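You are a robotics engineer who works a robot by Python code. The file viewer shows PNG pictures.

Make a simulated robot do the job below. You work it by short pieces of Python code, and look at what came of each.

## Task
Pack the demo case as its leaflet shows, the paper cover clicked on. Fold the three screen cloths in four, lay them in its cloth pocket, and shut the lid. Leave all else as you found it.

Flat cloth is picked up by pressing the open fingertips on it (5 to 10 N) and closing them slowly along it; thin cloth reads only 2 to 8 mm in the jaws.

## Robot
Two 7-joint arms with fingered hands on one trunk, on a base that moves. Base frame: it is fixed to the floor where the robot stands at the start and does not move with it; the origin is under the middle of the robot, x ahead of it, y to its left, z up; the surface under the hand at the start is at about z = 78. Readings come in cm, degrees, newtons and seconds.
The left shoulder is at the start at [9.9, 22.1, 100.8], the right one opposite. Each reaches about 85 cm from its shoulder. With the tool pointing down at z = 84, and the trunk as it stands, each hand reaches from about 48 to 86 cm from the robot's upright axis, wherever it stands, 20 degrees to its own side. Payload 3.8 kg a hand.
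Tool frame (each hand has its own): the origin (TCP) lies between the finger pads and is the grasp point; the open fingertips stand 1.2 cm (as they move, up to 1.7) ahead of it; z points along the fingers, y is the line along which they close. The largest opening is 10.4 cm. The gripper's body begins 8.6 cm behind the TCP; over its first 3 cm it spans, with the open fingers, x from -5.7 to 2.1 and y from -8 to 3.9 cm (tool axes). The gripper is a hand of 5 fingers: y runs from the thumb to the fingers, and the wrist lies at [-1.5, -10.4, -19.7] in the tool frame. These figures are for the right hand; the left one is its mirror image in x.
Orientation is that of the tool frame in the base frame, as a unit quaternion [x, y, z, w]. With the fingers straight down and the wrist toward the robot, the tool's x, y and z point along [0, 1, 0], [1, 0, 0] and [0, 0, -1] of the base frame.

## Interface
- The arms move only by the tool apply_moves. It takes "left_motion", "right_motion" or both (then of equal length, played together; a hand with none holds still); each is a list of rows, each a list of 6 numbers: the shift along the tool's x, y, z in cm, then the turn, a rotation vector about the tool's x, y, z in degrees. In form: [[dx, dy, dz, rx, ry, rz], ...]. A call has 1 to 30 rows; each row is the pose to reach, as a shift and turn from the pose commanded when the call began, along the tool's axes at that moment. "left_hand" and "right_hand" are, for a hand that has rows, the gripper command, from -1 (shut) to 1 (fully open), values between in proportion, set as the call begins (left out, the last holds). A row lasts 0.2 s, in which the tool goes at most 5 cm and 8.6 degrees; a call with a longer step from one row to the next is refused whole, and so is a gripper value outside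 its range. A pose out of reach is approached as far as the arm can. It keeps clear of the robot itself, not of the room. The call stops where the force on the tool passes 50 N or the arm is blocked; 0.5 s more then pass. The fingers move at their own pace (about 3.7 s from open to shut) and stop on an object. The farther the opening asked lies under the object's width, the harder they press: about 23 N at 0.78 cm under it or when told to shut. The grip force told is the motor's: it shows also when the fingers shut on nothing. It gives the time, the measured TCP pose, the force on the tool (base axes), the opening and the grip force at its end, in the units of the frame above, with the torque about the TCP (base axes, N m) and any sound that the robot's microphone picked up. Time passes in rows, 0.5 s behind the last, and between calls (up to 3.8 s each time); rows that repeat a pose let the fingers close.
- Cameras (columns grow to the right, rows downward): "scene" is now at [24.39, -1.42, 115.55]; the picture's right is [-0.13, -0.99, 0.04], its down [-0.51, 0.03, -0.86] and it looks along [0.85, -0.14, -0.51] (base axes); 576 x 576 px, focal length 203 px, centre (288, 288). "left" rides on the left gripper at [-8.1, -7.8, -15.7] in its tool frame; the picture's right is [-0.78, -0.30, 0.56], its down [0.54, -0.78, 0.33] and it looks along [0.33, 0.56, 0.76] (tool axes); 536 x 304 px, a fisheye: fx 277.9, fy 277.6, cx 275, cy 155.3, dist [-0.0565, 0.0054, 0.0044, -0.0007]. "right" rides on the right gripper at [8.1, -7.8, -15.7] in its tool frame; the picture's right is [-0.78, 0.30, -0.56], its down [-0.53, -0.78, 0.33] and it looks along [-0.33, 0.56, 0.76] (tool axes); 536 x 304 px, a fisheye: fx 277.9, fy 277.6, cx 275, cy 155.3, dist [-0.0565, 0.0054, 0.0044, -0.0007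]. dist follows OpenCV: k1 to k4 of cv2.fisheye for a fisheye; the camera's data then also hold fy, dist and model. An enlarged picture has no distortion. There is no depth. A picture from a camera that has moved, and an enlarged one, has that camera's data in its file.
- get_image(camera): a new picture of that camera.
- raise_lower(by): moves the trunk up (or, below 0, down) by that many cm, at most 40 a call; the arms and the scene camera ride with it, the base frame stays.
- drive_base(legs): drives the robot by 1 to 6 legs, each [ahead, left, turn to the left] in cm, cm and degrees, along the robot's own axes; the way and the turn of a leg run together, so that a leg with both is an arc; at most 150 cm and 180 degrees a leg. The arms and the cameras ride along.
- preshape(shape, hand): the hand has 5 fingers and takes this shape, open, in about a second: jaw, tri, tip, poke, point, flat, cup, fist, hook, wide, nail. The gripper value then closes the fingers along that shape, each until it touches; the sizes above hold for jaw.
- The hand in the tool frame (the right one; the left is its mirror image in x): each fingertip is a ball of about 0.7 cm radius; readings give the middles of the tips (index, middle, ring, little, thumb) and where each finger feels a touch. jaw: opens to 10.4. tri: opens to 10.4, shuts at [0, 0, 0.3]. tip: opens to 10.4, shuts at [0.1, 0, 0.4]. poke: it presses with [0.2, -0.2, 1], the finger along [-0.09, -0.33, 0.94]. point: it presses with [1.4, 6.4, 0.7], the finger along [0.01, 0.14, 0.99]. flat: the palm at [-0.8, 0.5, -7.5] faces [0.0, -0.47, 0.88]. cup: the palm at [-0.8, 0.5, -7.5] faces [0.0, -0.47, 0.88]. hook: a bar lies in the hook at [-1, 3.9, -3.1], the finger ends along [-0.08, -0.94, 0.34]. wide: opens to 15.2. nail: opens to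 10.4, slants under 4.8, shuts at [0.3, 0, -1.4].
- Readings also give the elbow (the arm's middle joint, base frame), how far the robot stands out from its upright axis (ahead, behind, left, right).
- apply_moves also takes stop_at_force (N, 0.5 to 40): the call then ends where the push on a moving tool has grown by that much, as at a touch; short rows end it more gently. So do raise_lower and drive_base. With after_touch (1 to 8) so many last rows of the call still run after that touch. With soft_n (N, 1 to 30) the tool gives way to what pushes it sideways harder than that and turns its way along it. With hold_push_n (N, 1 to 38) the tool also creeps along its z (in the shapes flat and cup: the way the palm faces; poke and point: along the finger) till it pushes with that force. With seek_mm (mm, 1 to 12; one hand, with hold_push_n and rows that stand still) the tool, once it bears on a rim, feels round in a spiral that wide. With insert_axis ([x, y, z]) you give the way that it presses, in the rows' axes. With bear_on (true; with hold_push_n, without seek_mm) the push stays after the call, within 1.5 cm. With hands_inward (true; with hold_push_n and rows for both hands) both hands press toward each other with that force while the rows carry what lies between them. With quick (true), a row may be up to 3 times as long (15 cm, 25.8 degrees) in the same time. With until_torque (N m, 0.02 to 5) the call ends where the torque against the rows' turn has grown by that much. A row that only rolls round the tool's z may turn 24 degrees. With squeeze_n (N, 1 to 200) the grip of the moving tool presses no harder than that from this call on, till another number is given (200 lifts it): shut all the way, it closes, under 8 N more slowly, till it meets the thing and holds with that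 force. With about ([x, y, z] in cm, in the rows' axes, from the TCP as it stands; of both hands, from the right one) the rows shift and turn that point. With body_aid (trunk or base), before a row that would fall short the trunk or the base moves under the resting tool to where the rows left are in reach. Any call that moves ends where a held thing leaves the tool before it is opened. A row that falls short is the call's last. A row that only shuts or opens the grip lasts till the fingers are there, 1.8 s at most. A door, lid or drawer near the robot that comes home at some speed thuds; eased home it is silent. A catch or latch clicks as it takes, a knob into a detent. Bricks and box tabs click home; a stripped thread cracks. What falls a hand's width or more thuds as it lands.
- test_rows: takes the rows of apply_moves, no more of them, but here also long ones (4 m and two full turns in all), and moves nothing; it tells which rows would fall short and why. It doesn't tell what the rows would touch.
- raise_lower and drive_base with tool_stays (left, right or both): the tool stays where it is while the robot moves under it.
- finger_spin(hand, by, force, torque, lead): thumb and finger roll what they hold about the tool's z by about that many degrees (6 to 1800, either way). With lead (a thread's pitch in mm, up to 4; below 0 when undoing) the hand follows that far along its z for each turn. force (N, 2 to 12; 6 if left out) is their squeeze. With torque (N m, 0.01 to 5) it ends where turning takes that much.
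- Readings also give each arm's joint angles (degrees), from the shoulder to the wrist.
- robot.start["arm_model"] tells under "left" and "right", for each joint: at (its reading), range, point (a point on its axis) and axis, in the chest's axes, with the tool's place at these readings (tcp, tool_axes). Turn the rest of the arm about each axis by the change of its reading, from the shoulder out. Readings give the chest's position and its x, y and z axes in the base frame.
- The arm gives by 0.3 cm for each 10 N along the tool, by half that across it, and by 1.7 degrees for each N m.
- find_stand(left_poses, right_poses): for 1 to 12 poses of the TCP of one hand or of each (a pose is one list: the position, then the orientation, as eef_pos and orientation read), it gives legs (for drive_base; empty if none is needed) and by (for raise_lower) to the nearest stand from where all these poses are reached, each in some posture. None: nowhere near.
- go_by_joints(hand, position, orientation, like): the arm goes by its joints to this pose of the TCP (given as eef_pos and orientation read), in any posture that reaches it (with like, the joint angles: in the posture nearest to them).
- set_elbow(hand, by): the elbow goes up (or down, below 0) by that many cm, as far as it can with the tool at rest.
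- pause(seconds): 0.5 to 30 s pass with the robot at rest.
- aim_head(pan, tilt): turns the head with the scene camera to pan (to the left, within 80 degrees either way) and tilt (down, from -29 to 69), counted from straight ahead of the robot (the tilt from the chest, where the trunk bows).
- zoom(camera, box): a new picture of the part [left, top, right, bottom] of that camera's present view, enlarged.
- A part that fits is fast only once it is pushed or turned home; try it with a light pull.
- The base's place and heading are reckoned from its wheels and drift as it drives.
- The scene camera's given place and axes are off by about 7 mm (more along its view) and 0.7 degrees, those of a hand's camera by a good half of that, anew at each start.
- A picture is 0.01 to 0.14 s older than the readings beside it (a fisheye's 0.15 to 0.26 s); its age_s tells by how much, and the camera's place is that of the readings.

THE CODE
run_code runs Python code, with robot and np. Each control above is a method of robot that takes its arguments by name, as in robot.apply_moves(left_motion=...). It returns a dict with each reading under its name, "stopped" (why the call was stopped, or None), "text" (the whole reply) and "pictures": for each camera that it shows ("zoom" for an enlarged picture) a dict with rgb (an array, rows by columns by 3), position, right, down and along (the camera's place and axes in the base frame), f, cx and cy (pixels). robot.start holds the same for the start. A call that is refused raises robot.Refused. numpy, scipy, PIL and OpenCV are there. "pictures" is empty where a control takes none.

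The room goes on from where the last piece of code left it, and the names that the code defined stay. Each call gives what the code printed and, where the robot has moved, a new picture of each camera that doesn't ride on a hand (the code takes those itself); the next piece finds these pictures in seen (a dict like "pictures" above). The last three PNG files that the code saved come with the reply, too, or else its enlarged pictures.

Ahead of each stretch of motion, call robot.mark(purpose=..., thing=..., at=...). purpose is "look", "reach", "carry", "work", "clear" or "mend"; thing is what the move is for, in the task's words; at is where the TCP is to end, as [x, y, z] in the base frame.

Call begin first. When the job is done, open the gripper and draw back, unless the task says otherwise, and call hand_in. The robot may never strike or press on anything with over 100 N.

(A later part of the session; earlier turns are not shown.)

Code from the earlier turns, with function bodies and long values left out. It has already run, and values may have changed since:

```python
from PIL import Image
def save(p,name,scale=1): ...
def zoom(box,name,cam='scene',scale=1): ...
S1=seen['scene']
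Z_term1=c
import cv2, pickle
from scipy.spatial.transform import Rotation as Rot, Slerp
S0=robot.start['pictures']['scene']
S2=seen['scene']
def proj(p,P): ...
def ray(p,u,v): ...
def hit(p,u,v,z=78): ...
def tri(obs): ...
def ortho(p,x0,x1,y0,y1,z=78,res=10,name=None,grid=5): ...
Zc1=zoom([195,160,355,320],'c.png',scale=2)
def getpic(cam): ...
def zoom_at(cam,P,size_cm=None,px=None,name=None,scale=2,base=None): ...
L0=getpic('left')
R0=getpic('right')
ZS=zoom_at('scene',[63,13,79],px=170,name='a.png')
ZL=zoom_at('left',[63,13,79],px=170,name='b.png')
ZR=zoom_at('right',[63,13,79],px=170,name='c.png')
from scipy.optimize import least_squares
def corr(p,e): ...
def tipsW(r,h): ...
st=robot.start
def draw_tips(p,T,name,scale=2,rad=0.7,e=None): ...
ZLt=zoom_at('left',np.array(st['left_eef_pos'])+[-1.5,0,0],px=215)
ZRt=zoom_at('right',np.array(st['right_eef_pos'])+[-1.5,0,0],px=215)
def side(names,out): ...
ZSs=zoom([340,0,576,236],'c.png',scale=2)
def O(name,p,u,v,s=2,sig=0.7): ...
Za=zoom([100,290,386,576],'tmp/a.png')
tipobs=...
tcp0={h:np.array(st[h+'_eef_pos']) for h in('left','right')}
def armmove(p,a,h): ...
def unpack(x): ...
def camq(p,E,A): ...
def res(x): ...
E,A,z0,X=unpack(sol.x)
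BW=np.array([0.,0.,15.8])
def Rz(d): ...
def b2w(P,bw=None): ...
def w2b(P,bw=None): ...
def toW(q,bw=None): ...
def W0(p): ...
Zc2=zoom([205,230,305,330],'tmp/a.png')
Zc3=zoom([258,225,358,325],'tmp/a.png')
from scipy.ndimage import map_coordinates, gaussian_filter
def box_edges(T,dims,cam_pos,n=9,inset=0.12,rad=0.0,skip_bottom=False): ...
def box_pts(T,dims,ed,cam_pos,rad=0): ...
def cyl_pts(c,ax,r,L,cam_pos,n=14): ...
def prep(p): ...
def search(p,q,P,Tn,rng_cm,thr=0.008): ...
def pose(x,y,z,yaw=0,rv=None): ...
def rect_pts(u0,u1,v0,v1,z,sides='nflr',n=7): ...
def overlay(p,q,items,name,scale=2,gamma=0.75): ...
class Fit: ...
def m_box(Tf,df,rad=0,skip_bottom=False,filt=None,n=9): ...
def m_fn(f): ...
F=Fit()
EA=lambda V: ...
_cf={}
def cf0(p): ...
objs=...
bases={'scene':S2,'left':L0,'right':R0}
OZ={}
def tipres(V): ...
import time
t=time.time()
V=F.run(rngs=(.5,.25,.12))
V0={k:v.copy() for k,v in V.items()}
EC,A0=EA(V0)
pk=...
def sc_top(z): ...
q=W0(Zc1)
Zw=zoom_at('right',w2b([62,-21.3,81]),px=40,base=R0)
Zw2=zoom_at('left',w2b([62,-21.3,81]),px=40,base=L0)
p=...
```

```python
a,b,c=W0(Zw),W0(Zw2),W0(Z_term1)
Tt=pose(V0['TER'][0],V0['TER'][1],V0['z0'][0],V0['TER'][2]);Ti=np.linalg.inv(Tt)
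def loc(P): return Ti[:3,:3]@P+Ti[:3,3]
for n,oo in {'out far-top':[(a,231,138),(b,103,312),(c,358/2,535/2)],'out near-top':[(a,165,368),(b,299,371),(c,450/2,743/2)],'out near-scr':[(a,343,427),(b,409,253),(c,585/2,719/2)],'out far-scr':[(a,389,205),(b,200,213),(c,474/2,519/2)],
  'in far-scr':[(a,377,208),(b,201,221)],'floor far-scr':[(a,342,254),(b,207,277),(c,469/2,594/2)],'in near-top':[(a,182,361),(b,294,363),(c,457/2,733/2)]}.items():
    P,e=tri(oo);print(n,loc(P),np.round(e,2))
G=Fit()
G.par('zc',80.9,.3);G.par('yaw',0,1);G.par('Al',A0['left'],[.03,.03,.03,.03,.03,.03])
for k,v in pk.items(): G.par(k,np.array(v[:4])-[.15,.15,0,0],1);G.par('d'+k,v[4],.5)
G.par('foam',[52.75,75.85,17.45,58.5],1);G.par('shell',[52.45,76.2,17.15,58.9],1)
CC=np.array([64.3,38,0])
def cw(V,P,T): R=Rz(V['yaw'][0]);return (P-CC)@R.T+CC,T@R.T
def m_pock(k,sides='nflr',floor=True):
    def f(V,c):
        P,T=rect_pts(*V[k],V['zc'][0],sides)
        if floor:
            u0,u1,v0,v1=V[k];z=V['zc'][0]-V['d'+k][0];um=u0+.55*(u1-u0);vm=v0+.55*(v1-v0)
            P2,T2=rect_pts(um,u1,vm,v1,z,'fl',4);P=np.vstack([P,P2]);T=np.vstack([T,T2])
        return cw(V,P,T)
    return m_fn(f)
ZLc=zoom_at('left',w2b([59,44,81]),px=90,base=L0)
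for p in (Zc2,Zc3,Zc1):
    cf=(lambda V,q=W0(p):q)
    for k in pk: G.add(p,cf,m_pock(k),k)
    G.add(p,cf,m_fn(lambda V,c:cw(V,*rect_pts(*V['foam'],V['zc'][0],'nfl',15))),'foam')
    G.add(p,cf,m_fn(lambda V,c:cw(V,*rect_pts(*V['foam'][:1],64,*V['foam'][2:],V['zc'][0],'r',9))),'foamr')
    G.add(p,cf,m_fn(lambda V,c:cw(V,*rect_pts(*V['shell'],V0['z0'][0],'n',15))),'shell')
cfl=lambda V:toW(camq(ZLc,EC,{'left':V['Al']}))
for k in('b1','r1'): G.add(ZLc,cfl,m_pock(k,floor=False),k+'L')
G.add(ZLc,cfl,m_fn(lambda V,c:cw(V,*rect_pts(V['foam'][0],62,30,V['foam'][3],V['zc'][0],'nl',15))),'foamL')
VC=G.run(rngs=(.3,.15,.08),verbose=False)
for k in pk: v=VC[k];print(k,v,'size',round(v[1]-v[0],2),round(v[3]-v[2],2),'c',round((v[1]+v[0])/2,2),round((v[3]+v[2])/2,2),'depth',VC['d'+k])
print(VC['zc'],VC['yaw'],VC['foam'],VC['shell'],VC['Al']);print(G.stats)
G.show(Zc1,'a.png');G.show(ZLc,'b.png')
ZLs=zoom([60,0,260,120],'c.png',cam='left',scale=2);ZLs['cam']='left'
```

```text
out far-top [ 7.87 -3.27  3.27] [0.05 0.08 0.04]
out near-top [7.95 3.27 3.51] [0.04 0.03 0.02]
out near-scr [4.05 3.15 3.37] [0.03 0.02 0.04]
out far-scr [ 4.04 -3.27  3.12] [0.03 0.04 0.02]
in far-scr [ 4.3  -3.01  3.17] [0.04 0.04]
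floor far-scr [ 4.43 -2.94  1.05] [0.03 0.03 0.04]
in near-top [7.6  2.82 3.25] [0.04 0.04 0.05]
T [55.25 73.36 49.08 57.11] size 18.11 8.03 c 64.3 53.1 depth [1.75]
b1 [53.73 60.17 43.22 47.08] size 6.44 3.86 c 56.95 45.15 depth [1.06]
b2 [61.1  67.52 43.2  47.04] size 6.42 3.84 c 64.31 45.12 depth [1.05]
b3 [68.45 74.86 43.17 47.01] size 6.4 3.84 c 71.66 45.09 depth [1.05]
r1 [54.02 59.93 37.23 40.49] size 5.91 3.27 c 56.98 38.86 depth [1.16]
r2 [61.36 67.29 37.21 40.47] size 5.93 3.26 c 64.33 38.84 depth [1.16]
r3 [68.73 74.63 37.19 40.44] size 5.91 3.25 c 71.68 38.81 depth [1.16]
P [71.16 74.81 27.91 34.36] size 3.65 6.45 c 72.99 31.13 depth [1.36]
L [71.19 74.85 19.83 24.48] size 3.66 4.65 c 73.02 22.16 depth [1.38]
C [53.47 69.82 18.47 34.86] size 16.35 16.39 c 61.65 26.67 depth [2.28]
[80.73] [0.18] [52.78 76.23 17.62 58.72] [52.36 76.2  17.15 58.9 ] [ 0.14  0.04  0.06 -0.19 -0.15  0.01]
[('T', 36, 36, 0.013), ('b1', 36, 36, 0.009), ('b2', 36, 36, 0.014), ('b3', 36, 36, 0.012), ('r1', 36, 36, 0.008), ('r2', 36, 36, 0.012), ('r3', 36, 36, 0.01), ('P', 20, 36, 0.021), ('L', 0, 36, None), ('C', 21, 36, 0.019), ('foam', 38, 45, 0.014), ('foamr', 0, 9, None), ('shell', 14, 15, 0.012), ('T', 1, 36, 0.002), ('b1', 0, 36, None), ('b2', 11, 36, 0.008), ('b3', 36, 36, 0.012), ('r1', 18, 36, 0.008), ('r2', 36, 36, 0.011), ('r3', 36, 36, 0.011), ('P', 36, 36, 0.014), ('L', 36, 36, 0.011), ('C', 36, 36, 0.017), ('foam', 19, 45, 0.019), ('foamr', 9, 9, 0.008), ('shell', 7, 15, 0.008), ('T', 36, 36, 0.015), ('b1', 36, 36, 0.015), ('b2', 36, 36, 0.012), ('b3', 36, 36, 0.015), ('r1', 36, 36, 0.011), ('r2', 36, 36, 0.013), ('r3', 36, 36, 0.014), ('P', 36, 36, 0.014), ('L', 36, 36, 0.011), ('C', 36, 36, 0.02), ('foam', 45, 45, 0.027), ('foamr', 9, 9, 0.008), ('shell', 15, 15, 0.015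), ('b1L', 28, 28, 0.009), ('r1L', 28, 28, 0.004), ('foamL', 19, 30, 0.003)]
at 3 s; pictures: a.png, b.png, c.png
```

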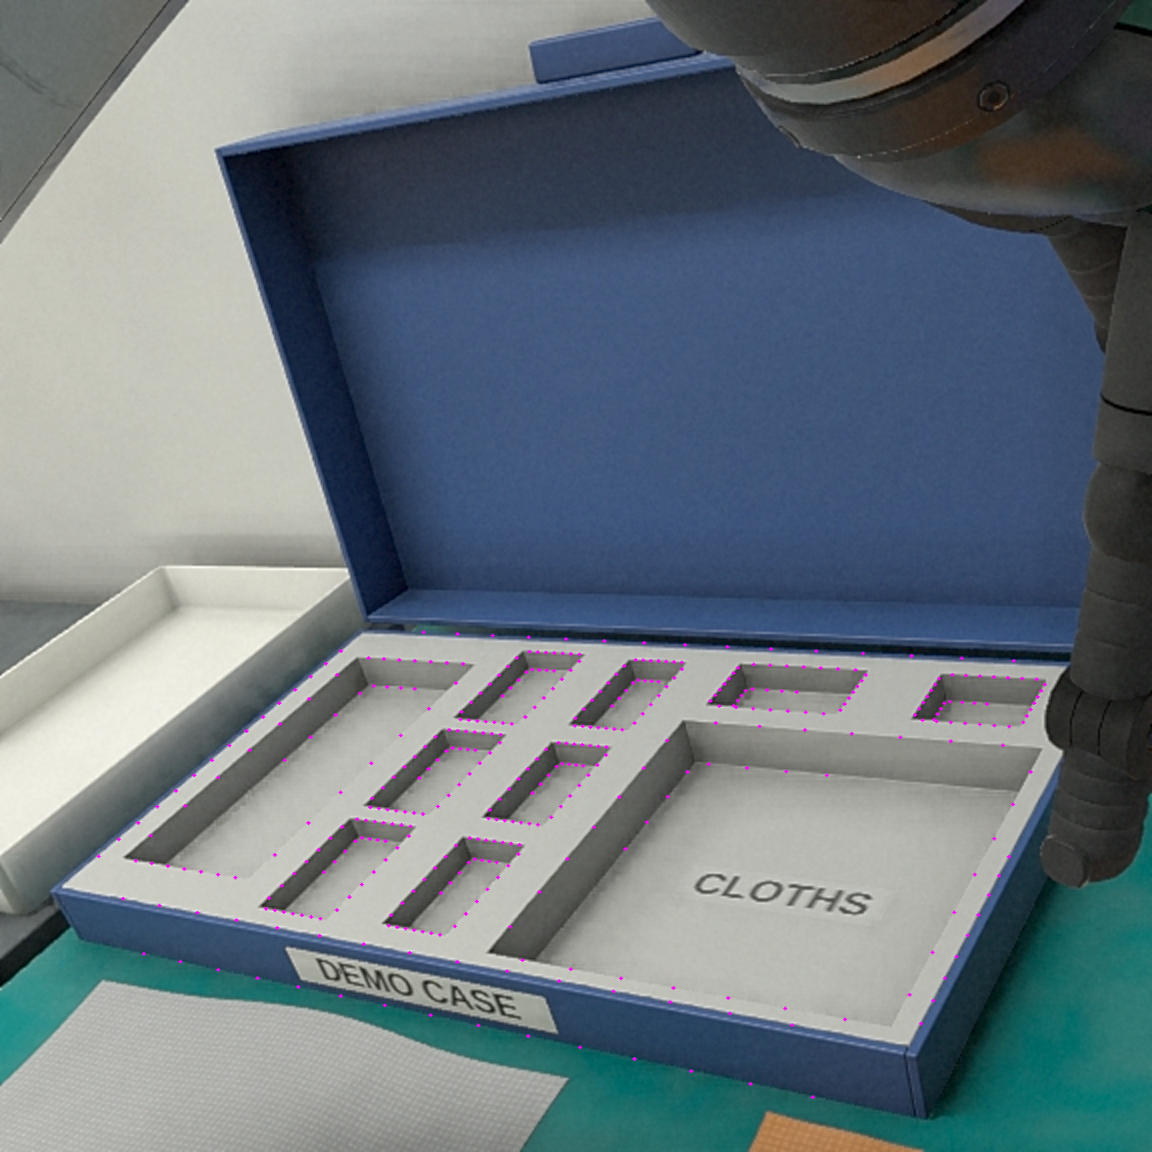

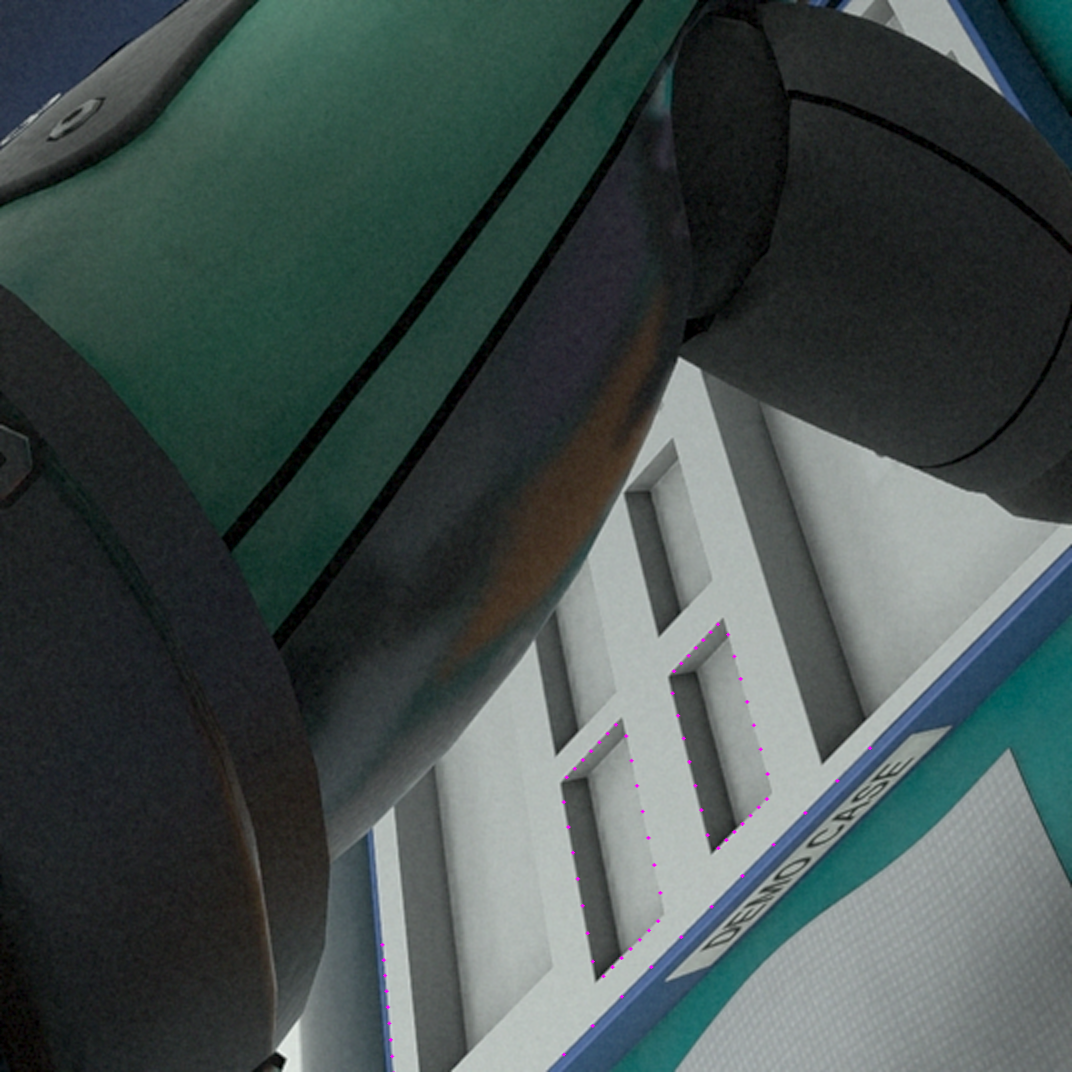

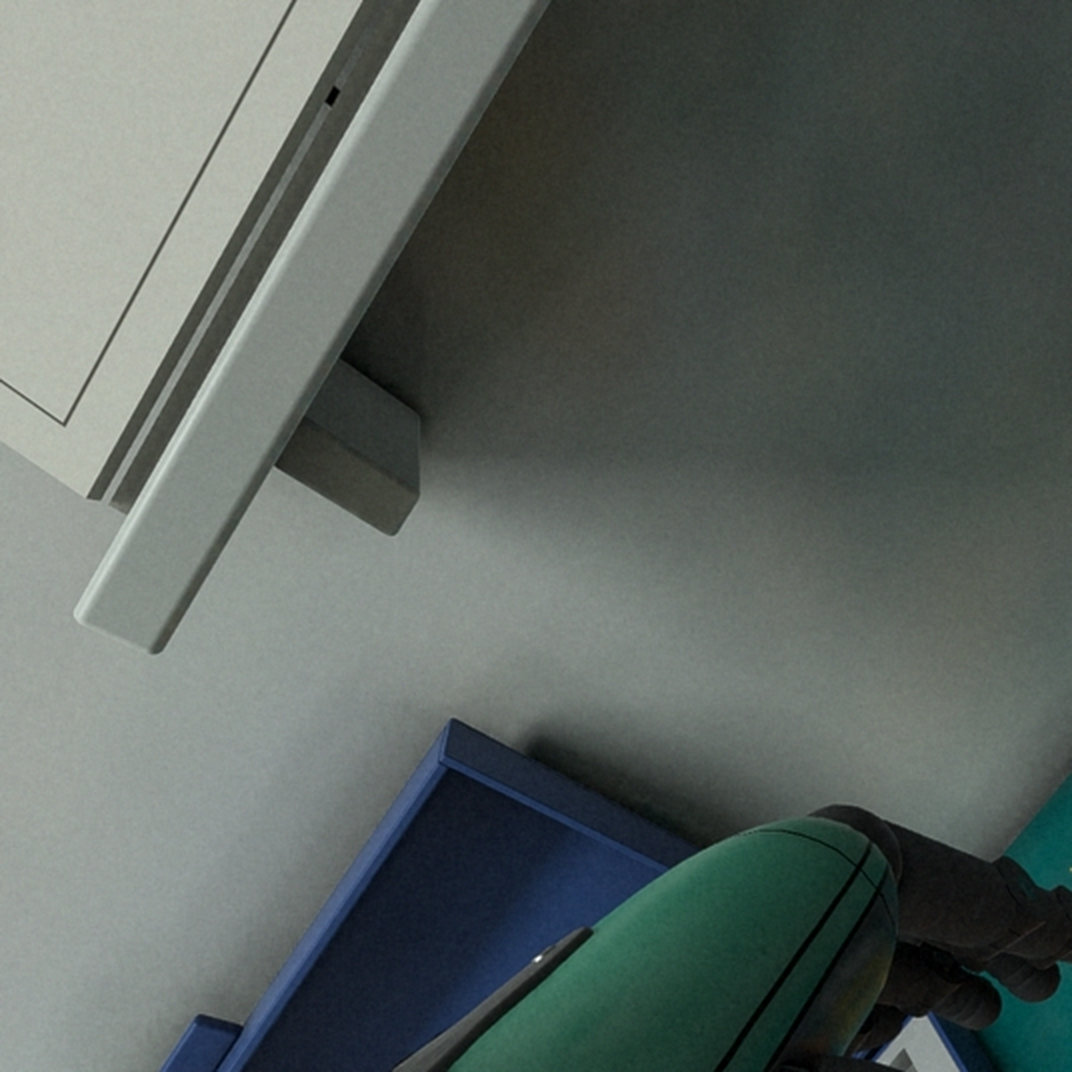

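```python
print('shelf FL',tri([(W0(ZLs),155/2,655/2),(W0(ZSs),80/2,563/2),(W0(S1),175,321.5)]))
print('shelf FR',tri([(W0(S0),329,179),(W0(ZRt),922/2,38/2)]))
print('bracket',tri([(W0(ZLs),393/2,536/2),(W0(ZSs),203/2,618/2)]))
print('bracket wall',tri([(W0(ZLs),419/2,412/2),(W0(ZSs),286/2,580/2)]))
q=W0(ZLs)
def hitv(q,u,v,vv): d=ray(q,u,v);return q['position']+d*(vv-q['position'][1])/d[1]
def hitu(q,u,v,uu): d=ray(q,u,v);return q['position']+d*(uu-q['position'][0])/d[0]
q=W0(Zc1);print('lid tl',hitv(q,108,75,59.1),'lid bl',hitv(q,183,311,59.1),'inner tl',hitv(q,145,72,58.8),'inner bl',hitv(q,204,295,58.8))
q=W0(ZR);print('lid br',hitv(q,149,240,17.15),hitv(q,173,231,17.15),hitv(q,45,0,17.15),hitv(q,92,0,17.15))
print('right bracket',hitu(W0(S0),298,190,69),hitu(W0(S0),272,186,69))
# door wall on the right
print('floor/wall', hit(W0(S0),440,343,0),hit(W0(S0),575,423,0),hit(W0(S0),390,376,0),hit(W0(S0),425,363,0))
print('base fender',[hit(W0(Za),405,425,z) for z in (15,25,35)])
AM=st['arm_model']
class Arm:
    def __init__(s,h):
        m=AM[h];s.h=h;s.at=np.array(m['at']);s.rng=np.array(m['range']);s.pt=np.array(m['point']);s.ax=np.array(m['axis']);s.ax/=np.linalg.norm(s.ax,axis=1)[:,None]
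        s.tcp=np.array(m['tcp']);U,_,Vt=np.linalg.svd(np.array(m['tool_axes']).T);s.R0=U@Vt
        s.K=[np.array([[0,-a[2],a[1]],[a[2],0,-a[0]],[-a[1],a[0],0]]) for a in s.ax]
    def fk(s,q):
        R=np.eye(3);t=np.zeros(3);P=np.zeros((7,3));Ax=np.zeros((7,3));d=np.radians(q-s.at)
        for i in range(7):
            P[i]=R@s.pt[i]+t;Ax[i]=R@s.ax[i];K=s.K[i];Ri=np.eye(3)+np.sin(d[i])*K+(1-np.cos(d[i]))*K@K
            t=t+R@(s.pt[i]-Ri@s.pt[i]);R=R@Ri
        return R@s.tcp+t,R@s.R0,P,Ax
    def ik(s,p,R,q0,it=60,null=0.3):
        q=np.array(q0,float);mid=s.rng.mean(1);hw=(s.rng[:,1]-s.rng[:,0])/2
        for k in range(it):
            pp,RR,P,Ax=s.fk(q);e=np.concatenate([p-pp,20*cv2.Rodrigues(R@RR.T)[0].ravel()])
            J=np.vstack([np.cross(Ax,pp-P).T,20*Ax.T])
            Ji=J.T@np.linalg.inv(J@J.T+2*np.eye(6));dq=Ji@e
            if k<it-12:
                z=(q-mid)/hw;g=-null*np.sign(z)*np.abs(z)**5;dq+=(np.eye(7)-Ji@J)@g
            elif np.linalg.norm(e)<.02: break
            dq=np.degrees(dq);m=np.abs(dq).max()
            if m>15:dq*=15/m
            q=np.clip(q+dq,s.rng[:,0]+1,s.rng[:,1]-1)
        pp,RR,P,Ax=s.fk(q);err=np.linalg.norm(np.concatenate([p-pp,20*cv2.Rodrigues(R@RR.T)[0].ravel()]))
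        return q,err,P
ARM={h:Arm(h) for h in('left','right')}
for h in ARM:
    p,R,P,Ax=ARM[h].fk(np.array(st[h+'_joint angles']));Rc=np.array(st['chest axes']).T
    print(Rc@p+st['chest position'],st[h+'_eef_pos'],Rc@P[3]+st['chest position'],Rc@P[5]+st['chest position'])
q=ARM['left'].at.copy()
for e in(2,10,20,30,45,60): q[3]=e;P=ARM['left'].fk(q)[2];print(e,np.linalg.norm(P[5]-P[1]))
```

```text
shelf FL (array([ 64.64,  12.03, 112.64]), [0.14505873084420604, 0.11586482907009946, 0.11805398435209451])
shelf FR (array([ 63.08, -33.95, 112.83]), [0.059272492327061714, 0.05927249232707347])
bracket (array([ 73.11,   9.51, 109.77]), [0.027209847747660654, 0.027209847747705445])
bracket wall (array([ 86.29,   8.14, 109.61]), [0.06732018732398638, 0.06732018732399044])
lid tl [ 78.8   59.1  104.66] lid bl [76.69 59.1  80.86] inner tl [ 83.4   58.8  103.64] inner bl [80.38 58.8  80.87]
lid br [76.5  17.15 81.1 ] [80.41 17.15 80.78] [77.84 17.15 95.92] [82.15 17.15 96.02]
right bracket [ 69.   -30.15 110.27] [ 69.   -24.06 110.99]
floor/wall [  82.13 -169.35    0.  ] [  14.07 -182.23    0.  ] [  74.13 -107.66    0.  ] [  72.96 -139.65    0.  ]
base fender [array([22.72, 22.15, 15.  ]), array([22.72, 20.06, 25.  ]), array([22.72, 17.97, 35.  ])]
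[44.87 19.46 97.71] [44.89, 19.46, 97.73] [ 23.13  48.21 103.23] [ 34.55  20.82 117.51]
[ 48.1  -12.71 101.11] [48.14, -12.74, 101.1] [ 28.3  -43.43 109.18] [ 37.73 -14.12 120.87]
2 62.085481824123065
10 62.2725199797481
20 62.08113251336434
30 61.41885978660204
45 59.554663050781116
60 56.67553382281619
at 3 s; pictures: none, as the robot has not moved
```

```python
robot.mark(purpose='look',thing='room for the base at the table',at=[44.9,19.5,97.7])
r=robot.aim_head(pan=20,tilt=62)
S3=getpic('scene');S3['cam']='scene'
print(W0(S3)['position'])
a=zoom([0,200,376,576],'a.png',scale=2)
```

```text
[ 18.41  -2.82 107.91]
at 4 s; pictures: scene, a.png
```

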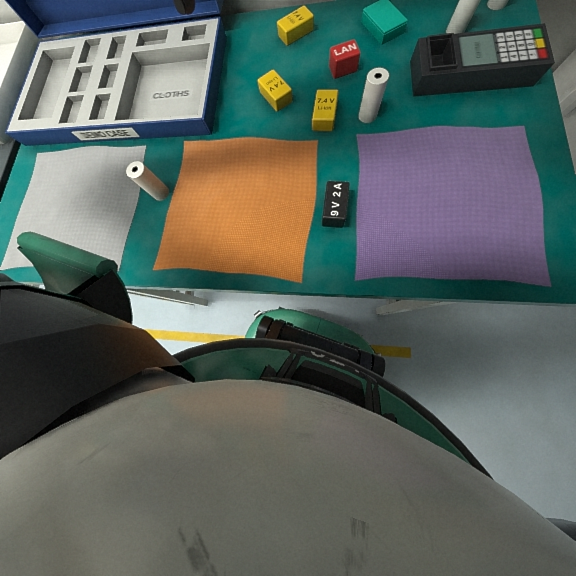

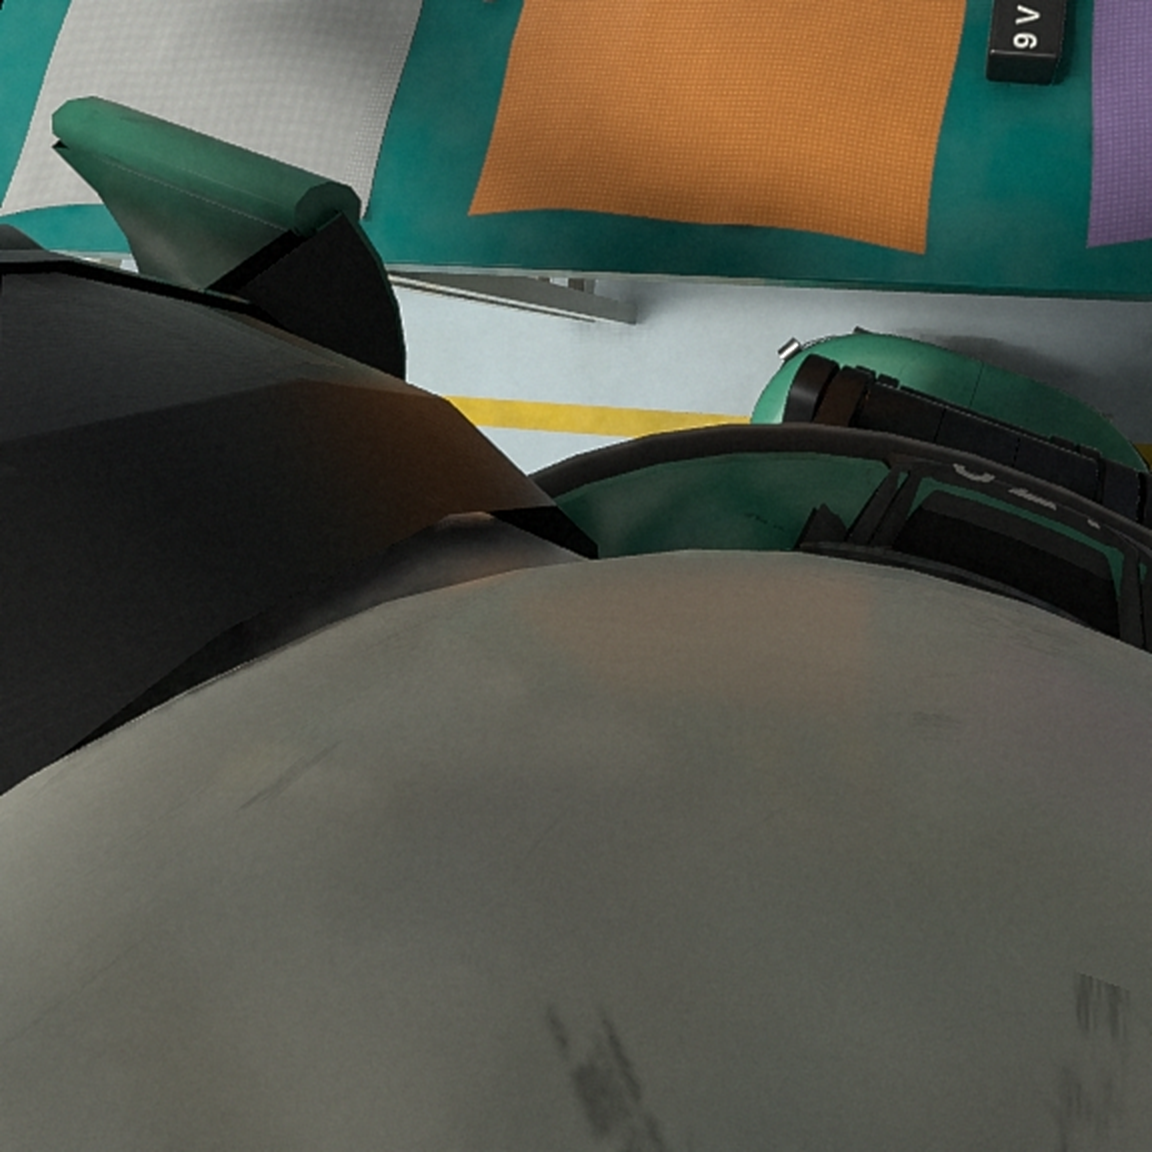

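```python
a['cam']='scene';Zb=a
print('silver',tri([(W0(Za),404,426),(W0(Zb),395,175)]))
print('knee',tri([(W0(Za),443,505),(W0(Zb),404,178)]))
q=W0(Zb);print('leg',hit(q,318,161,0),hit(q,318,151,0),hit(q,295,145,0))
q=W0(S3);print('leg right',hit(q,378,314,0),hit(q,385,305,0))
for z in(10,20,30,50,60): print(z,'green front',hit(q,285,308,z),hit(q,245,338,z),hit(q,378,352,z),'black',hit(q,262,316,z),hit(q,383,357,z))
for z in(85,90,95,100): print(z,'chest ring',hit(q,255,338,z),hit(q,320,347,z))
print('edge',hit(q,150,287,77.83),hit(q,570,303,77.83))
b=zoom([120,270,440,400],'b.png',scale=2)
ortho(q,15,85,-45,65,z=77.83,res=11,name='c.png')
ZS3=[zoom_at('scene',w2b(P),px=120,base=S3) for P in([62,-27,80],[72,-14,80],[60,3,80],[64,28,81],[64,48,81],[37,-5,80],[40,25,80])]
```

```text
silver (array([22.47, 22.01, 16.42]), [0.08880086636003308, 0.08880086636003248])
knee (array([20.12,  7.56, 64.4 ]), [0.19769599478067051, 0.19769599478066296])
leg [26.58 55.87  0.  ] [30.26 56.39  0.  ] [32.08 65.77  0.  ]
leg right [ 26.71 -35.57   0.  ] [ 31.45 -39.04   0.  ]
10 green front [26.43 10.6  10.  ] [10.96 29.12 10.  ] [  9.14 -32.26  10.  ] black [21.95 21.66 10.  ] [  7.18 -34.33  10.  ]
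20 green front [25.61  9.23 20.  ] [11.72 25.86 20.  ] [ 10.09 -29.25  20.  ] black [21.58 19.16 20.  ] [  8.32 -31.11  20.  ]
30 green front [24.79  7.86 30.  ] [12.48 22.6  30.  ] [ 11.03 -26.25  30.  ] black [21.22 16.66 30.  ] [  9.47 -27.9   30.  ]
50 green front [23.16  5.12 50.  ] [14.   16.07 50.  ] [ 12.93 -20.23  50.  ] black [20.5  11.66 50.  ] [ 11.76 -21.46  50.  ]
60 green front [22.34  3.75 60.  ] [14.76 12.81 60.  ] [ 13.87 -17.22  60.  ] black [20.14  9.16 60.  ] [ 12.91 -18.24  60.  ]
85 chest ring [16.74  3.5  85.  ] [16.3  -3.75 85.  ]
90 chest ring [17.11  2.12 90.  ] [16.76 -3.54 90.  ]
95 chest ring [17.47  0.74 95.  ] [17.22 -3.34 95.  ]
100 chest ring [ 17.83  -0.64 100.  ] [ 17.68  -3.14 100.  ]
edge [23.15 23.99 77.83] [ 23.45 -35.6   77.83]
at 4 s; pictures: b.png, c.png
```

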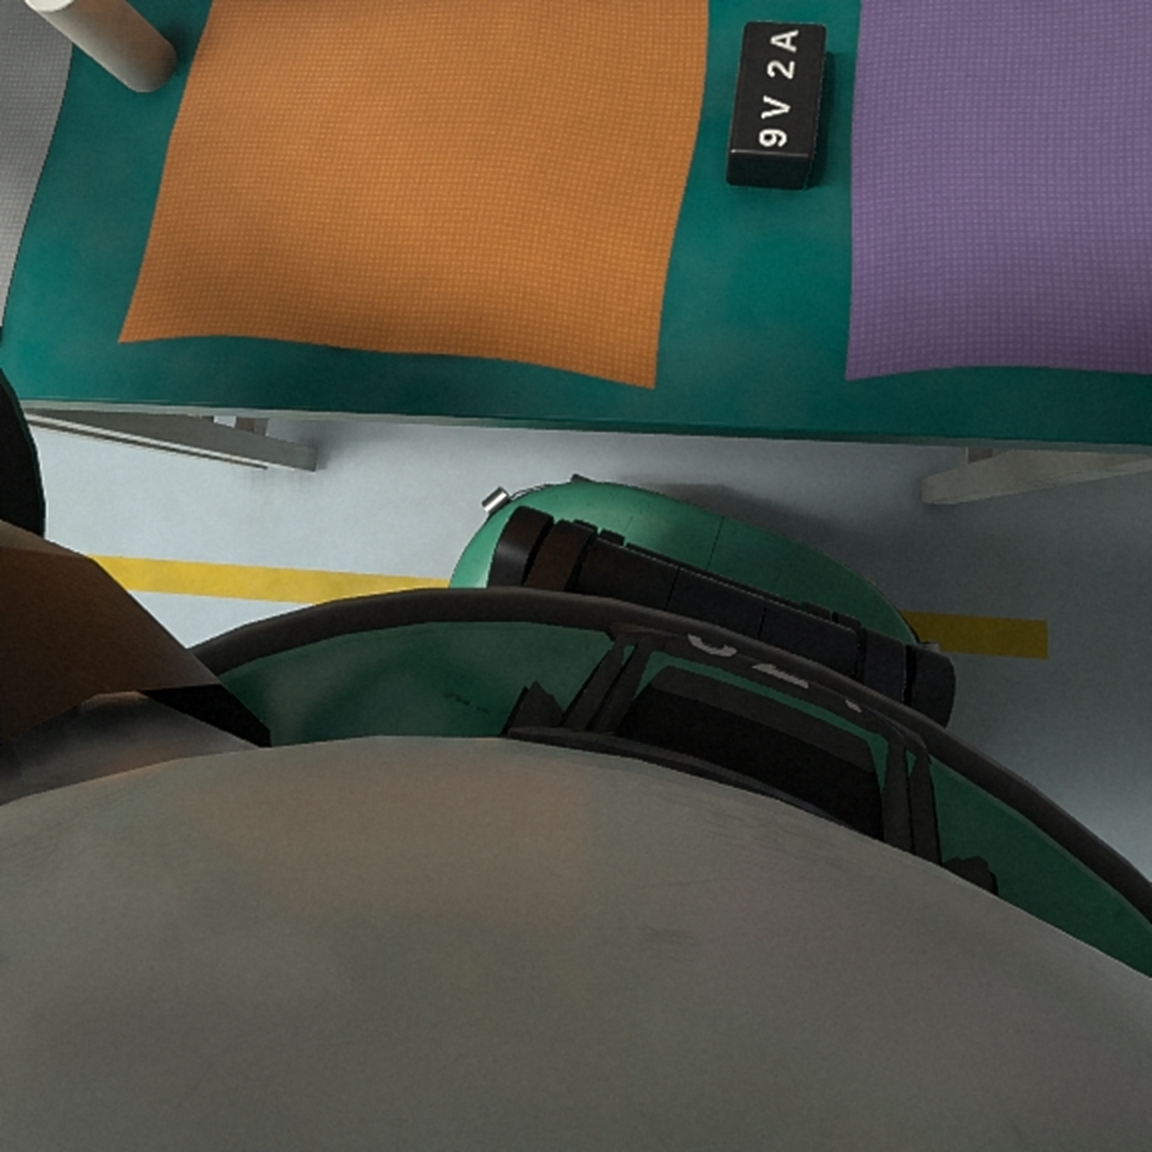

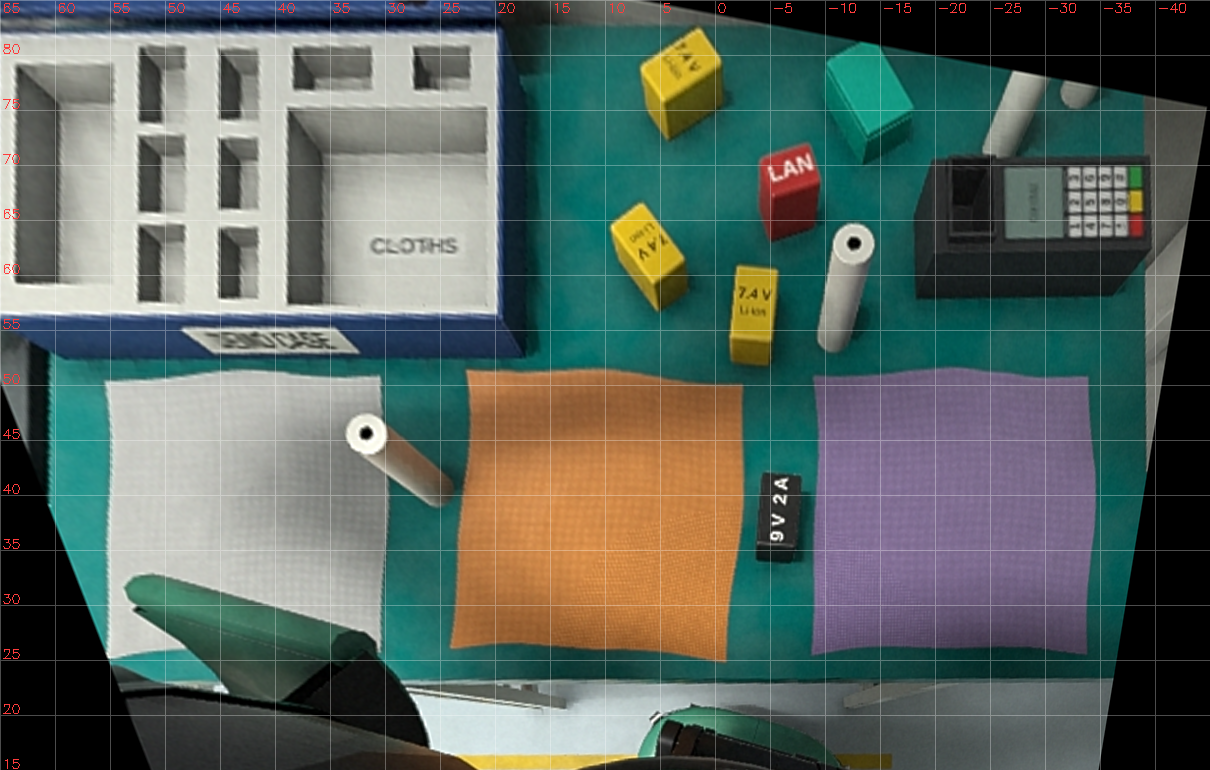

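```python
def Rt(psi,ty=0,tx=0):
    """tool rotation in W: y along yaw psi, z down; then tilt about tool y (ty>0: z toward +x) and about tool x (tx>0: z toward +y)"""
    c,s=np.cos(np.radians(psi)),np.sin(np.radians(psi))
    R=np.array([[-s,c,0],[c,s,0],[0,0,-1.]]).T
    return R@Rot.from_euler('y',ty,degrees=True).as_matrix()@Rot.from_euler('x',-tx,degrees=True).as_matrix()
def bpose(P,R): return list(map(float,w2b(P)))+list(map(float,Rot.from_matrix(Rz(BW[2])@R).as_quat()))
STATE=dict(r)
def cur(h): return np.array(STATE[h+'_eef_pos']),Rot.from_quat(STATE[h+'_orientation']).as_matrix()
def rowto(h,P,R):
    p0,R0=cur(h);return list(map(float,np.concatenate([R0.T@(w2b(P)-p0),np.degrees(Rot.from_matrix(R0.T@Rz(BW[2])@R).as_rotvec())])))
for d in (80,84,88,92,96,100):
    P=b2w([d,22,81]);R=Rt(-15.8)
    t=robot.test_rows(left_motion=[rowto('left',P,R)]);f=robot.find_stand(left_poses=[bpose(P,R)])
    print(d,t['text'],'|',f['text'])
print(t.keys(),f.keys())
```

```text
80 every row is in reach
left fingertips at the last pose, as now bent (base frame): [[85.8, 21.4, 80.7], [85.9, 23.1, 80.6], [86.0, 24.8, 81.0], [85.7, 26.3, 82.9], [74.1, 22.0, 80.8]] | legs: [[15.0, 0.0, 0.0]]
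by: 0.0
84 left hand would fall short: row 1 (row 1: the arm is stretched; short by 1.5 cm and 0.0 degrees; the last pose is in reach with the trunk moved by -5.0 cm; with body_aid the robot looks for a place from which the rows are in reach)
left fingertips at the last pose, as now bent (base frame): [[89.8, 21.4, 80.7], [89.9, 23.1, 80.6], [90.0, 24.8, 81.0], [89.7, 26.3, 82.9], [78.1, 22.0, 80.8]] | legs: [[15.0, 0.0, 0.0]]
by: 0.0
88 left hand would fall short: row 1 (row 1: the arm is stretched; short by 5.8 cm and 0.0 degrees; no clear posture reaches the last pose from here; it does with the base 10.0 cm ahead and 0.0 to the left; with body_aid the robot looks for a place from which the rows are in reach)
left fingertips at the last pose, as now bent (base frame): [[93.8, 21.3, 80.7], [93.9, 23.0, 80.6], [94.0, 24.7, 81.0], [93.7, 26.3, 82.9], [82.1, 22.0, 80.8]] | legs: [[7.5, 7.5, 0.0], [0.0, 0.0, -30.0]]
by: 0.0
92 left hand would fall short: row 1 (row 1: the arm is stretched; short by 10.0 cm and 0.0 degrees; no clear posture reaches the last pose from here; it does with the base 20.0 cm ahead and 0.0 to the left; with body_aid the robot looks for a place from which the rows are in reach)
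left fingertips at the last pose, as now bent (base frame): [[97.8, 21.3, 80.7], [97.9, 23.0, 80.6], [98.0, 24.7, 81.0], [97.7, 26.2, 82.9], [86.1, 22.0, 80.8]] | legs: [[7.5, 7.5, 0.0], [0.0, 0.0, -30.0]]
by: 0.0
96 left hand would fall short: row 1 (row 1: the arm is stretched; short by 14.2 cm and 0.0 degrees; no clear posture reaches the last pose from here; it does with the base 20.0 cm ahead and 0.0 to the left; with body_aid the robot looks for a place from which the rows are in reach)
left fingertips at the last pose, as now bent (base frame): [[101.8, 21.3, 80.7], [101.9, 23.0, 80.6], [102.0, 24.7, 81.0], [101.7, 26.2, 82.9], [90.1, 22.0, 80.8]] | legs: [[7.5, 7.5, 0.0], [0.0, 0.0, -30.0]]
by: 0.0
100 left hand would fall short: row 1 (row 1: the arm is stretched; short by 18.4 cm and 0.0 degrees; no clear posture reaches the last pose from here; it does with the base 30.0 cm ahead and 0.0 to the left; with body_aid the robot looks for a place from which the rows are in reach)
left fingertips at the last pose, as now bent (base frame): [[105.8, 21.3, 80.7], [105.9, 23.0, 80.6], [106.0, 24.7, 81.0], [105.7, 26.2, 82.9], [94.1, 21.9, 80.8]] | legs: None
by: None
dict_keys(['stopped', 'text', 'left hand would fall short', 'left fingertips at the last pose, as now bent (base frame)', 'pictures']) dict_keys(['stopped', 'text', 'legs', 'by', 'pictures'])
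at 4 s; pictures: scene
```

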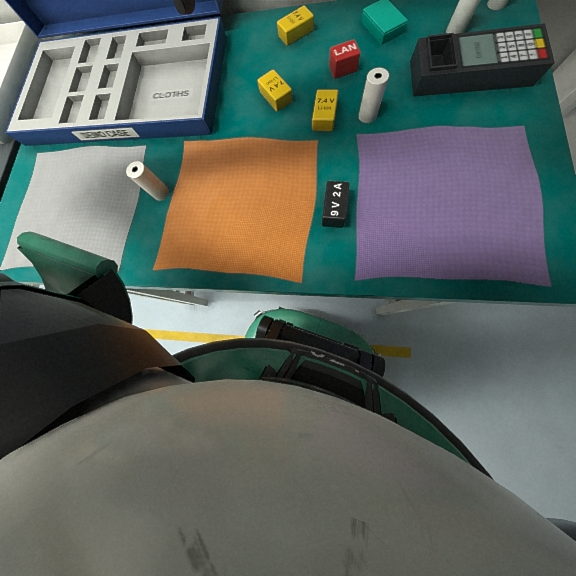

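```python
def boxm(n): 
    v,dn,rad=objs[n]
    return m_box(lambda V:pose(V[n][0],V[n][1],V['z0'][0]+V[dn][2]/2,V[n][2]),lambda V:V[dn],rad)
def rollm(n): return m_fn(lambda V,c:cyl_pts(np.array([V[n][0],V[n][1],V['z0'][0]+V['dR'][1]/2]),np.array([0,0,1.]),V['dR'][0],V['dR'][1],c))
for i,ns in {0:['TER'],1:['COV','LAN'],2:['B1','B2','B3'],5:['PSU']}.items():
    for n in ns: F.add(ZS3[i],cf0(ZS3[i]),boxm(n),n+'S3')
F.add(ZS3[6],cf0(ZS3[6]),rollm('rD'),'rDS3');F.add(ZS3[1],cf0(ZS3[1]),rollm('rA'),'rAS3')
F.par('zc',VC['zc'],.3);F.par('yaw',VC['yaw'],1)
for k in pk: F.par(k,VC[k],1);F.par('d_'+k,VC['d'+k],.3)
def m_pock2(k):
    def f(V,c):
        P,T=rect_pts(*V[k],V['zc'][0],'nflr',5)
        u0,u1,v0,v1=V[k];z=V['zc'][0]-V['d_'+k][0];um=u0+.55*(u1-u0);vm=v0+.55*(v1-v0)
        P2,T2=rect_pts(um,u1,vm,v1,z,'fl',3)
        return cw(V,np.vstack([P,P2]),np.vstack([T,T2]))
    return m_fn(f)
for p,ks in ((Zc2,['T','b1','b2','b3','r1','r2','r3']),(Zc3,['P','L','C']),(ZS3[4],['T','b1','b2','b3','r1','r2','r3']),(ZS3[3],['P','L','C']),(ZLc,['b1','r1'])):
    for k in ks: F.add(p,cf0(p),m_pock2(k),k)
t=time.time();V=F.run(rngs=(.3,.12),verbose=False);print(time.time()-t)
for k in V:
    if k not in pk and k[:2]!='d_': print(k,V[k],F.sd[k])
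for k in pk: v=V[k];print(k,'size',round(v[1]-v[0],2),round(v[3]-v[2],2),'c',round((v[1]+v[0])/2,2),round((v[3]+v[2])/2,2),'depth',V['d_'+k])
print(F.stats[32:])
```

```text
30.95600962638855
Es [ 0.06  0.23  1.26  0.21 -0.52 -0.34] [0.01 0.01 0.03 0.01 0.01 0.  ]
El [-0.05  0.27  0.47  0.09 -0.04  0.13] [0.07 0.07 0.07 0.19 0.19 0.18]
Er [ 0.14  0.07 -0.08  0.04  0.15  0.09] [0.08 0.08 0.1  0.2  0.19 0.19]
Al [ 0.16  0.07  0.26 -0.14 -0.25 -0.02] [0.08 0.05 0.06 0.2  0.18 0.16]
Ar [0.05 0.28 0.02 0.   0.   0.33] [0.08 0.06 0.09 0.2  0.2  0.18]
z0 [78.07] [0.1]
dB [6.22 3.63 2.04] [0.02 0.01 0.01]
dL [4.43 3.52 2.56] [0.01 0.02 0.01]
dP [6.11 3.4  2.71] [0.02 0.01 0.02]
dC [7.34 4.6  1.62] [0.02 0.01 0.01]
dT [17.97  7.78  2.92] [0.05 0.02 0.01]
dR [1.51 5.6 ] [0.   0.02]
B1 [54.97 -3.47 -5.53] [0.1  0.01 0.07]
B2 [60.08  5.58 36.35] [0.11 0.03 0.1 ]
B3 [ 75.29   2.71 -55.86] [0.15 0.02 0.16]
LAN [ 65.31  -6.46 -73.04] [0.12 0.02 0.17]
PSU [36.97 -5.51 -5.  ] [0.06 0.01 0.09]
COV [ 74.37 -13.5   29.58] [0.15 0.03 0.09]
TER [ 61.95 -27.07  91.01] [0.12 0.06 0.04]
rA [ 54.64 -10.74] [0.1  0.02]
rB [ 71.63 -25.84] [0.14 0.06]
rC [ 76.89 -32.96] [0.15 0.07]
rD [40.53 25.22] [0.06 0.07]
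zc [80.99] [0.09]
yaw [-0.03] [0.07]
T size 18.18 8.06 c 64.38 53.19 depth [1.74]
b1 size 6.46 3.86 c 57.01 45.17 depth [1.05]
b2 size 6.46 3.86 c 64.4 45.19 depth [1.05]
b3 size 6.45 3.85 c 71.78 45.21 depth [1.04]
r1 size 5.93 3.27 c 57.05 38.87 depth [1.16]
r2 size 5.96 3.27 c 64.42 38.89 depth [1.15]
r3 size 5.95 3.26 c 71.81 38.91 depth [1.15]
P size 3.66 6.47 c 73.13 31.23 depth [1.36]
L size 3.68 4.67 c 73.18 22.24 depth [1.38]
C size 16.4 16.39 c 61.76 26.69 depth [2.26]
[('TERS3', 59, 78, 0.012), ('COVS3', 62, 66, 0.016), ('LANS3', 74, 75, 0.044), ('B1S3', 68, 72, 0.018), ('B2S3', 71, 72, 0.032), ('B3S3', 23, 72, 0.024), ('PSUS3', 61, 61, 0.018), ('rDS3', 35, 35, 0.006), ('rAS3', 29, 35, 0.006), ('T', 26, 26, 0.011), ('b1', 26, 26, 0.008), ('b2', 26, 26, 0.011), ('b3', 26, 26, 0.013), ('r1', 26, 26, 0.009), ('r2', 26, 26, 0.011), ('r3', 26, 26, 0.009), ('P', 26, 26, 0.011), ('L', 26, 26, 0.01), ('C', 26, 26, 0.017), ('T', 25, 26, 0.011), ('b1', 26, 26, 0.01), ('b2', 26, 26, 0.011), ('b3', 26, 26, 0.012), ('r1', 26, 26, 0.012), ('r2', 26, 26, 0.014), ('r3', 26, 26, 0.015), ('P', 25, 26, 0.016), ('L', 25, 26, 0.01), ('C', 26, 26, 0.015), ('b1', 26, 26, 0.012), ('r1', 26, 26, 0.01)]
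at 4 s; pictures: none, as the robot has not moved
```

```python
V0={k:v.copy() for k,v in V.items()};EC,A0=EA(V0);ZT=float(V0['z0'][0]);ZC=float(V0['zc'][0])
pickle.dump((V0,EC),open('tmp/V0.pkl','wb'))
LOG=[]
def upd(r):
    STATE.update({k:v for k,v in r.items() if k not in('pictures',)});LOG.append({k:v for k,v in r.items() if k!='pictures'});return r
def curW(h):
    p,R=cur(h);return b2w(p),Rz(-BW[2])@R
def brief(r,hs=('left',)):
    print('t',r.get('t'),'stopped:',r['stopped'],[ (k,v) for k,v in r.items() if any(w in k for w in('sound','heard','touch','short','mean','seek','note'))])
    for h in hs:
        p,R=curW(h);print(' ',h,'W',p,'F',r[h+'_force'],'T',r[h+'_ft_torque'],'open',r[h+'_opening'],'grip',r[h+'_finger_force'],'elbow',b2w(r[h+'_elbow']),'q',r[h+'_joint angles'])
def dense(p0,R0,wps,n=60):
    """wps: (P,R[,blend]) in W. returns dense positions & rotations with rounded corners"""
    Ps=[np.array(p0,float)]+[np.array(w[0],float) for w in wps];Rs=[R0]+[w[1] for w in wps];bl=[0]+[w[2] if len(w)>2 else 3 for w in wps]
    def seg(i,t): 
        rv=Rot.from_matrix(Rs[i].T@Rs[i+1]).as_rotvec();return Ps[i]+(Ps[i+1]-Ps[i])*t,Rs[i]@Rot.from_rotvec(rv*t).as_matrix()
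    def mix(a,b,t): return a[0]+(b[0]-a[0])*t,a[1]@Rot.from_rotvec(Rot.from_matrix(a[1].T@b[1]).as_rotvec()*t).as_matrix()
    L=[max(np.linalg.norm(Ps[i+1]-Ps[i]),1e-6) for i in range(len(wps))];out=[]
    for i in range(len(wps)):
        a=0 if i==0 else min(.5,bl[i]/L[i]);b=0 if i==len(wps)-1 else min(.5,bl[i+1]/L[i])
        out+=[seg(i,t) for t in np.linspace(a,1-b,n)]
        if i<len(wps)-1:
            A_=seg(i,1-b);B_=(Ps[i+1],Rs[i+1]);C_=seg(i+1,min(.5,bl[i+1]/L[i+1]))
            out+=[mix(mix(A_,B_,t),mix(B_,C_,t),t) for t in np.linspace(0,1,n//2)[1:-1]]
    return np.array([o[0] for o in out]),Rot.from_matrix(np.array([o[1] for o in out]))
def plan(h,wps,v=4.0,w=7.0,n=None,start=None,ease=3):
    p0,R0=start or curW(h);P,R=dense(p0,R0,wps)
    ds=np.maximum(np.linalg.norm(np.diff(P,axis=0),axis=1)/v,np.degrees((R[:-1].inv()*R[1:]).magnitude())/w)+1e-9
    s=np.concatenate([[0],np.cumsum(ds)])
    def prof(N):
        k=np.arange(N)+.5;return np.minimum(1,np.minimum(k+.5,N-k+.5)/ease) if ease else np.ones(N)
    N=1
    while prof(N).sum()<s[-1]: N+=1
    N=max(N,n or 0);f=np.cumsum(prof(N));f=f/f[-1]*s[-1]*(1-1e-12)
    return np.stack([np.interp(f,s,P[:,i]) for i in range(3)],1),Slerp(s,R)(f).as_matrix()
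def rows_of(h,P,R,start=None):
    p0,R0=start or curW(h)
    return [[round(float(x),3) for x in np.concatenate([R0.T@(p-p0),np.degrees(Rot.from_matrix(R0.T@r).as_rotvec())])] for p,r in zip(P,R)]
def gv(o): return float(np.clip(o/10.4*2-1,-1,1))
def go(left=None,right=None,lo=None,ro=None,v=4.0,w=7.0,test=False,hold=0,n=None,ease=3,quiet=False,**kw):
    W_={'left':left,'right':right};hs=[h for h in W_ if W_[h]]
    N=max(len(plan(h,W_[h],v,w,n,ease=ease)[0]) for h in hs);PL={h:plan(h,W_[h],v,w,N,ease=ease) for h in hs}
    if hold: PL={h:(np.vstack([P]+[P[-1:]]*hold),np.concatenate([R]+[R[-1:]]*hold)) for h,(P,R) in PL.items()};N+=hold
    if test:
        idx=np.unique(np.linspace(0,N-1,min(N,30)).round().astype(int))
        t=robot.test_rows(**{h+'_motion':rows_of(h,PL[h][0][idx],PL[h][1][idx]) for h in hs});print(N,'rows:',t['text'].split('fingertips at')[0]);return PL
    nc=int(np.ceil(N/30));cuts=np.linspace(0,N,nc+1).round().astype(int)
    for a,b in zip(cuts[:-1],cuts[1:]):
        args={h+'_motion':rows_of(h,PL[h][0][a:b],PL[h][1][a:b]) for h in hs}
        if a==0:
            if lo is not None: args['left_hand']=gv(lo)
            if ro is not None: args['right_hand']=gv(ro)
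        r=upd(robot.apply_moves(**args,**kw))
        if r['stopped']: break
    if not quiet: brief(r,hs)
    return r
def mark(purpose,thing,PW): robot.mark(purpose=purpose,thing=thing,at=[round(float(x),1) for x in w2b(PW)])
TER=V0['TER'];Rg=Rt(TER[2]-90)
pre=np.array([TER[0]-.2,TER[1],ZT+8.0])
park=(b2w([36,-43,98]),Rt(-15.8+5))
print(curW('left')[0],curW('right')[0],park[0])
PL=go(left=[([54,-8,95],Rt(-8),8),(pre,Rg)],right=[park],test=True)
t=robot.test_rows(left_motion=[rowto('left',pre,Rg),rowto('left',pre-[0,0,5.7],Rg)],right_motion=[rowto('right',*park)]*2);print(t['text'])
def chestW():
    return b2w(STATE['chest position']),Rz(-BW[2])@np.array(STATE['chest axes']).T
def ikW(h,P,R,q0=None):
    c,Rc=chestW();q,err,Pj=ARM[h].ik(Rc.T@(np.array(P)-c),Rc.T@R,STATE[h+'_joint angles'] if q0 is None else q0)
    return q,err,Pj@Rc.T+c
q=None
for p,R in list(zip(*PL['left']))[::3]:
    q,e,Pj=ikW('left',p,R,q);print(p,q.round(0),round(e,2),Pj[3])
```

```text
[48.49  6.5  97.73] [ 42.84 -25.36 101.1 ] [ 22.93 -51.18  98.  ]
12 rows: every row is in reach
left 
every row is in reach
left fingertips at the last pose, as now bent (base frame): [[72.4, -8.2, 80.1], [72.1, -6.5, 80.0], [71.7, -4.9, 80.4], [70.9, -3.5, 82.3], [61.1, -11.0, 80.2]]
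right fingertips at the last pose, as now bent (base frame): [[41.7, -41.9, 97.7], [42.0, -43.6, 97.6], [42.1, -45.3, 98.0], [42.0, -46.8, 99.9], [30.1, -43.5, 97.8]]
[48.94  5.33 97.51] [126.  67. -73. 133.  83. -94.  65.] 0.02 [ 35.13  39.91 105.69]
[52.49 -4.01 95.65] [129.  47. -86. 120.  76. -93.  77.] 0.01 [ 40.66  31.51 108.9 ]
[ 56.48 -14.11  92.13] [126.  26. -92. 100.  70. -90.  84.] 0.01 [ 43.62  21.04 109.15]
[ 60.43 -23.83  87.59] [118.   4. -91.  72.  62. -87.  83.] 0.01 [ 43.25   9.95 105.51]
at 4 s; pictures: scene
```

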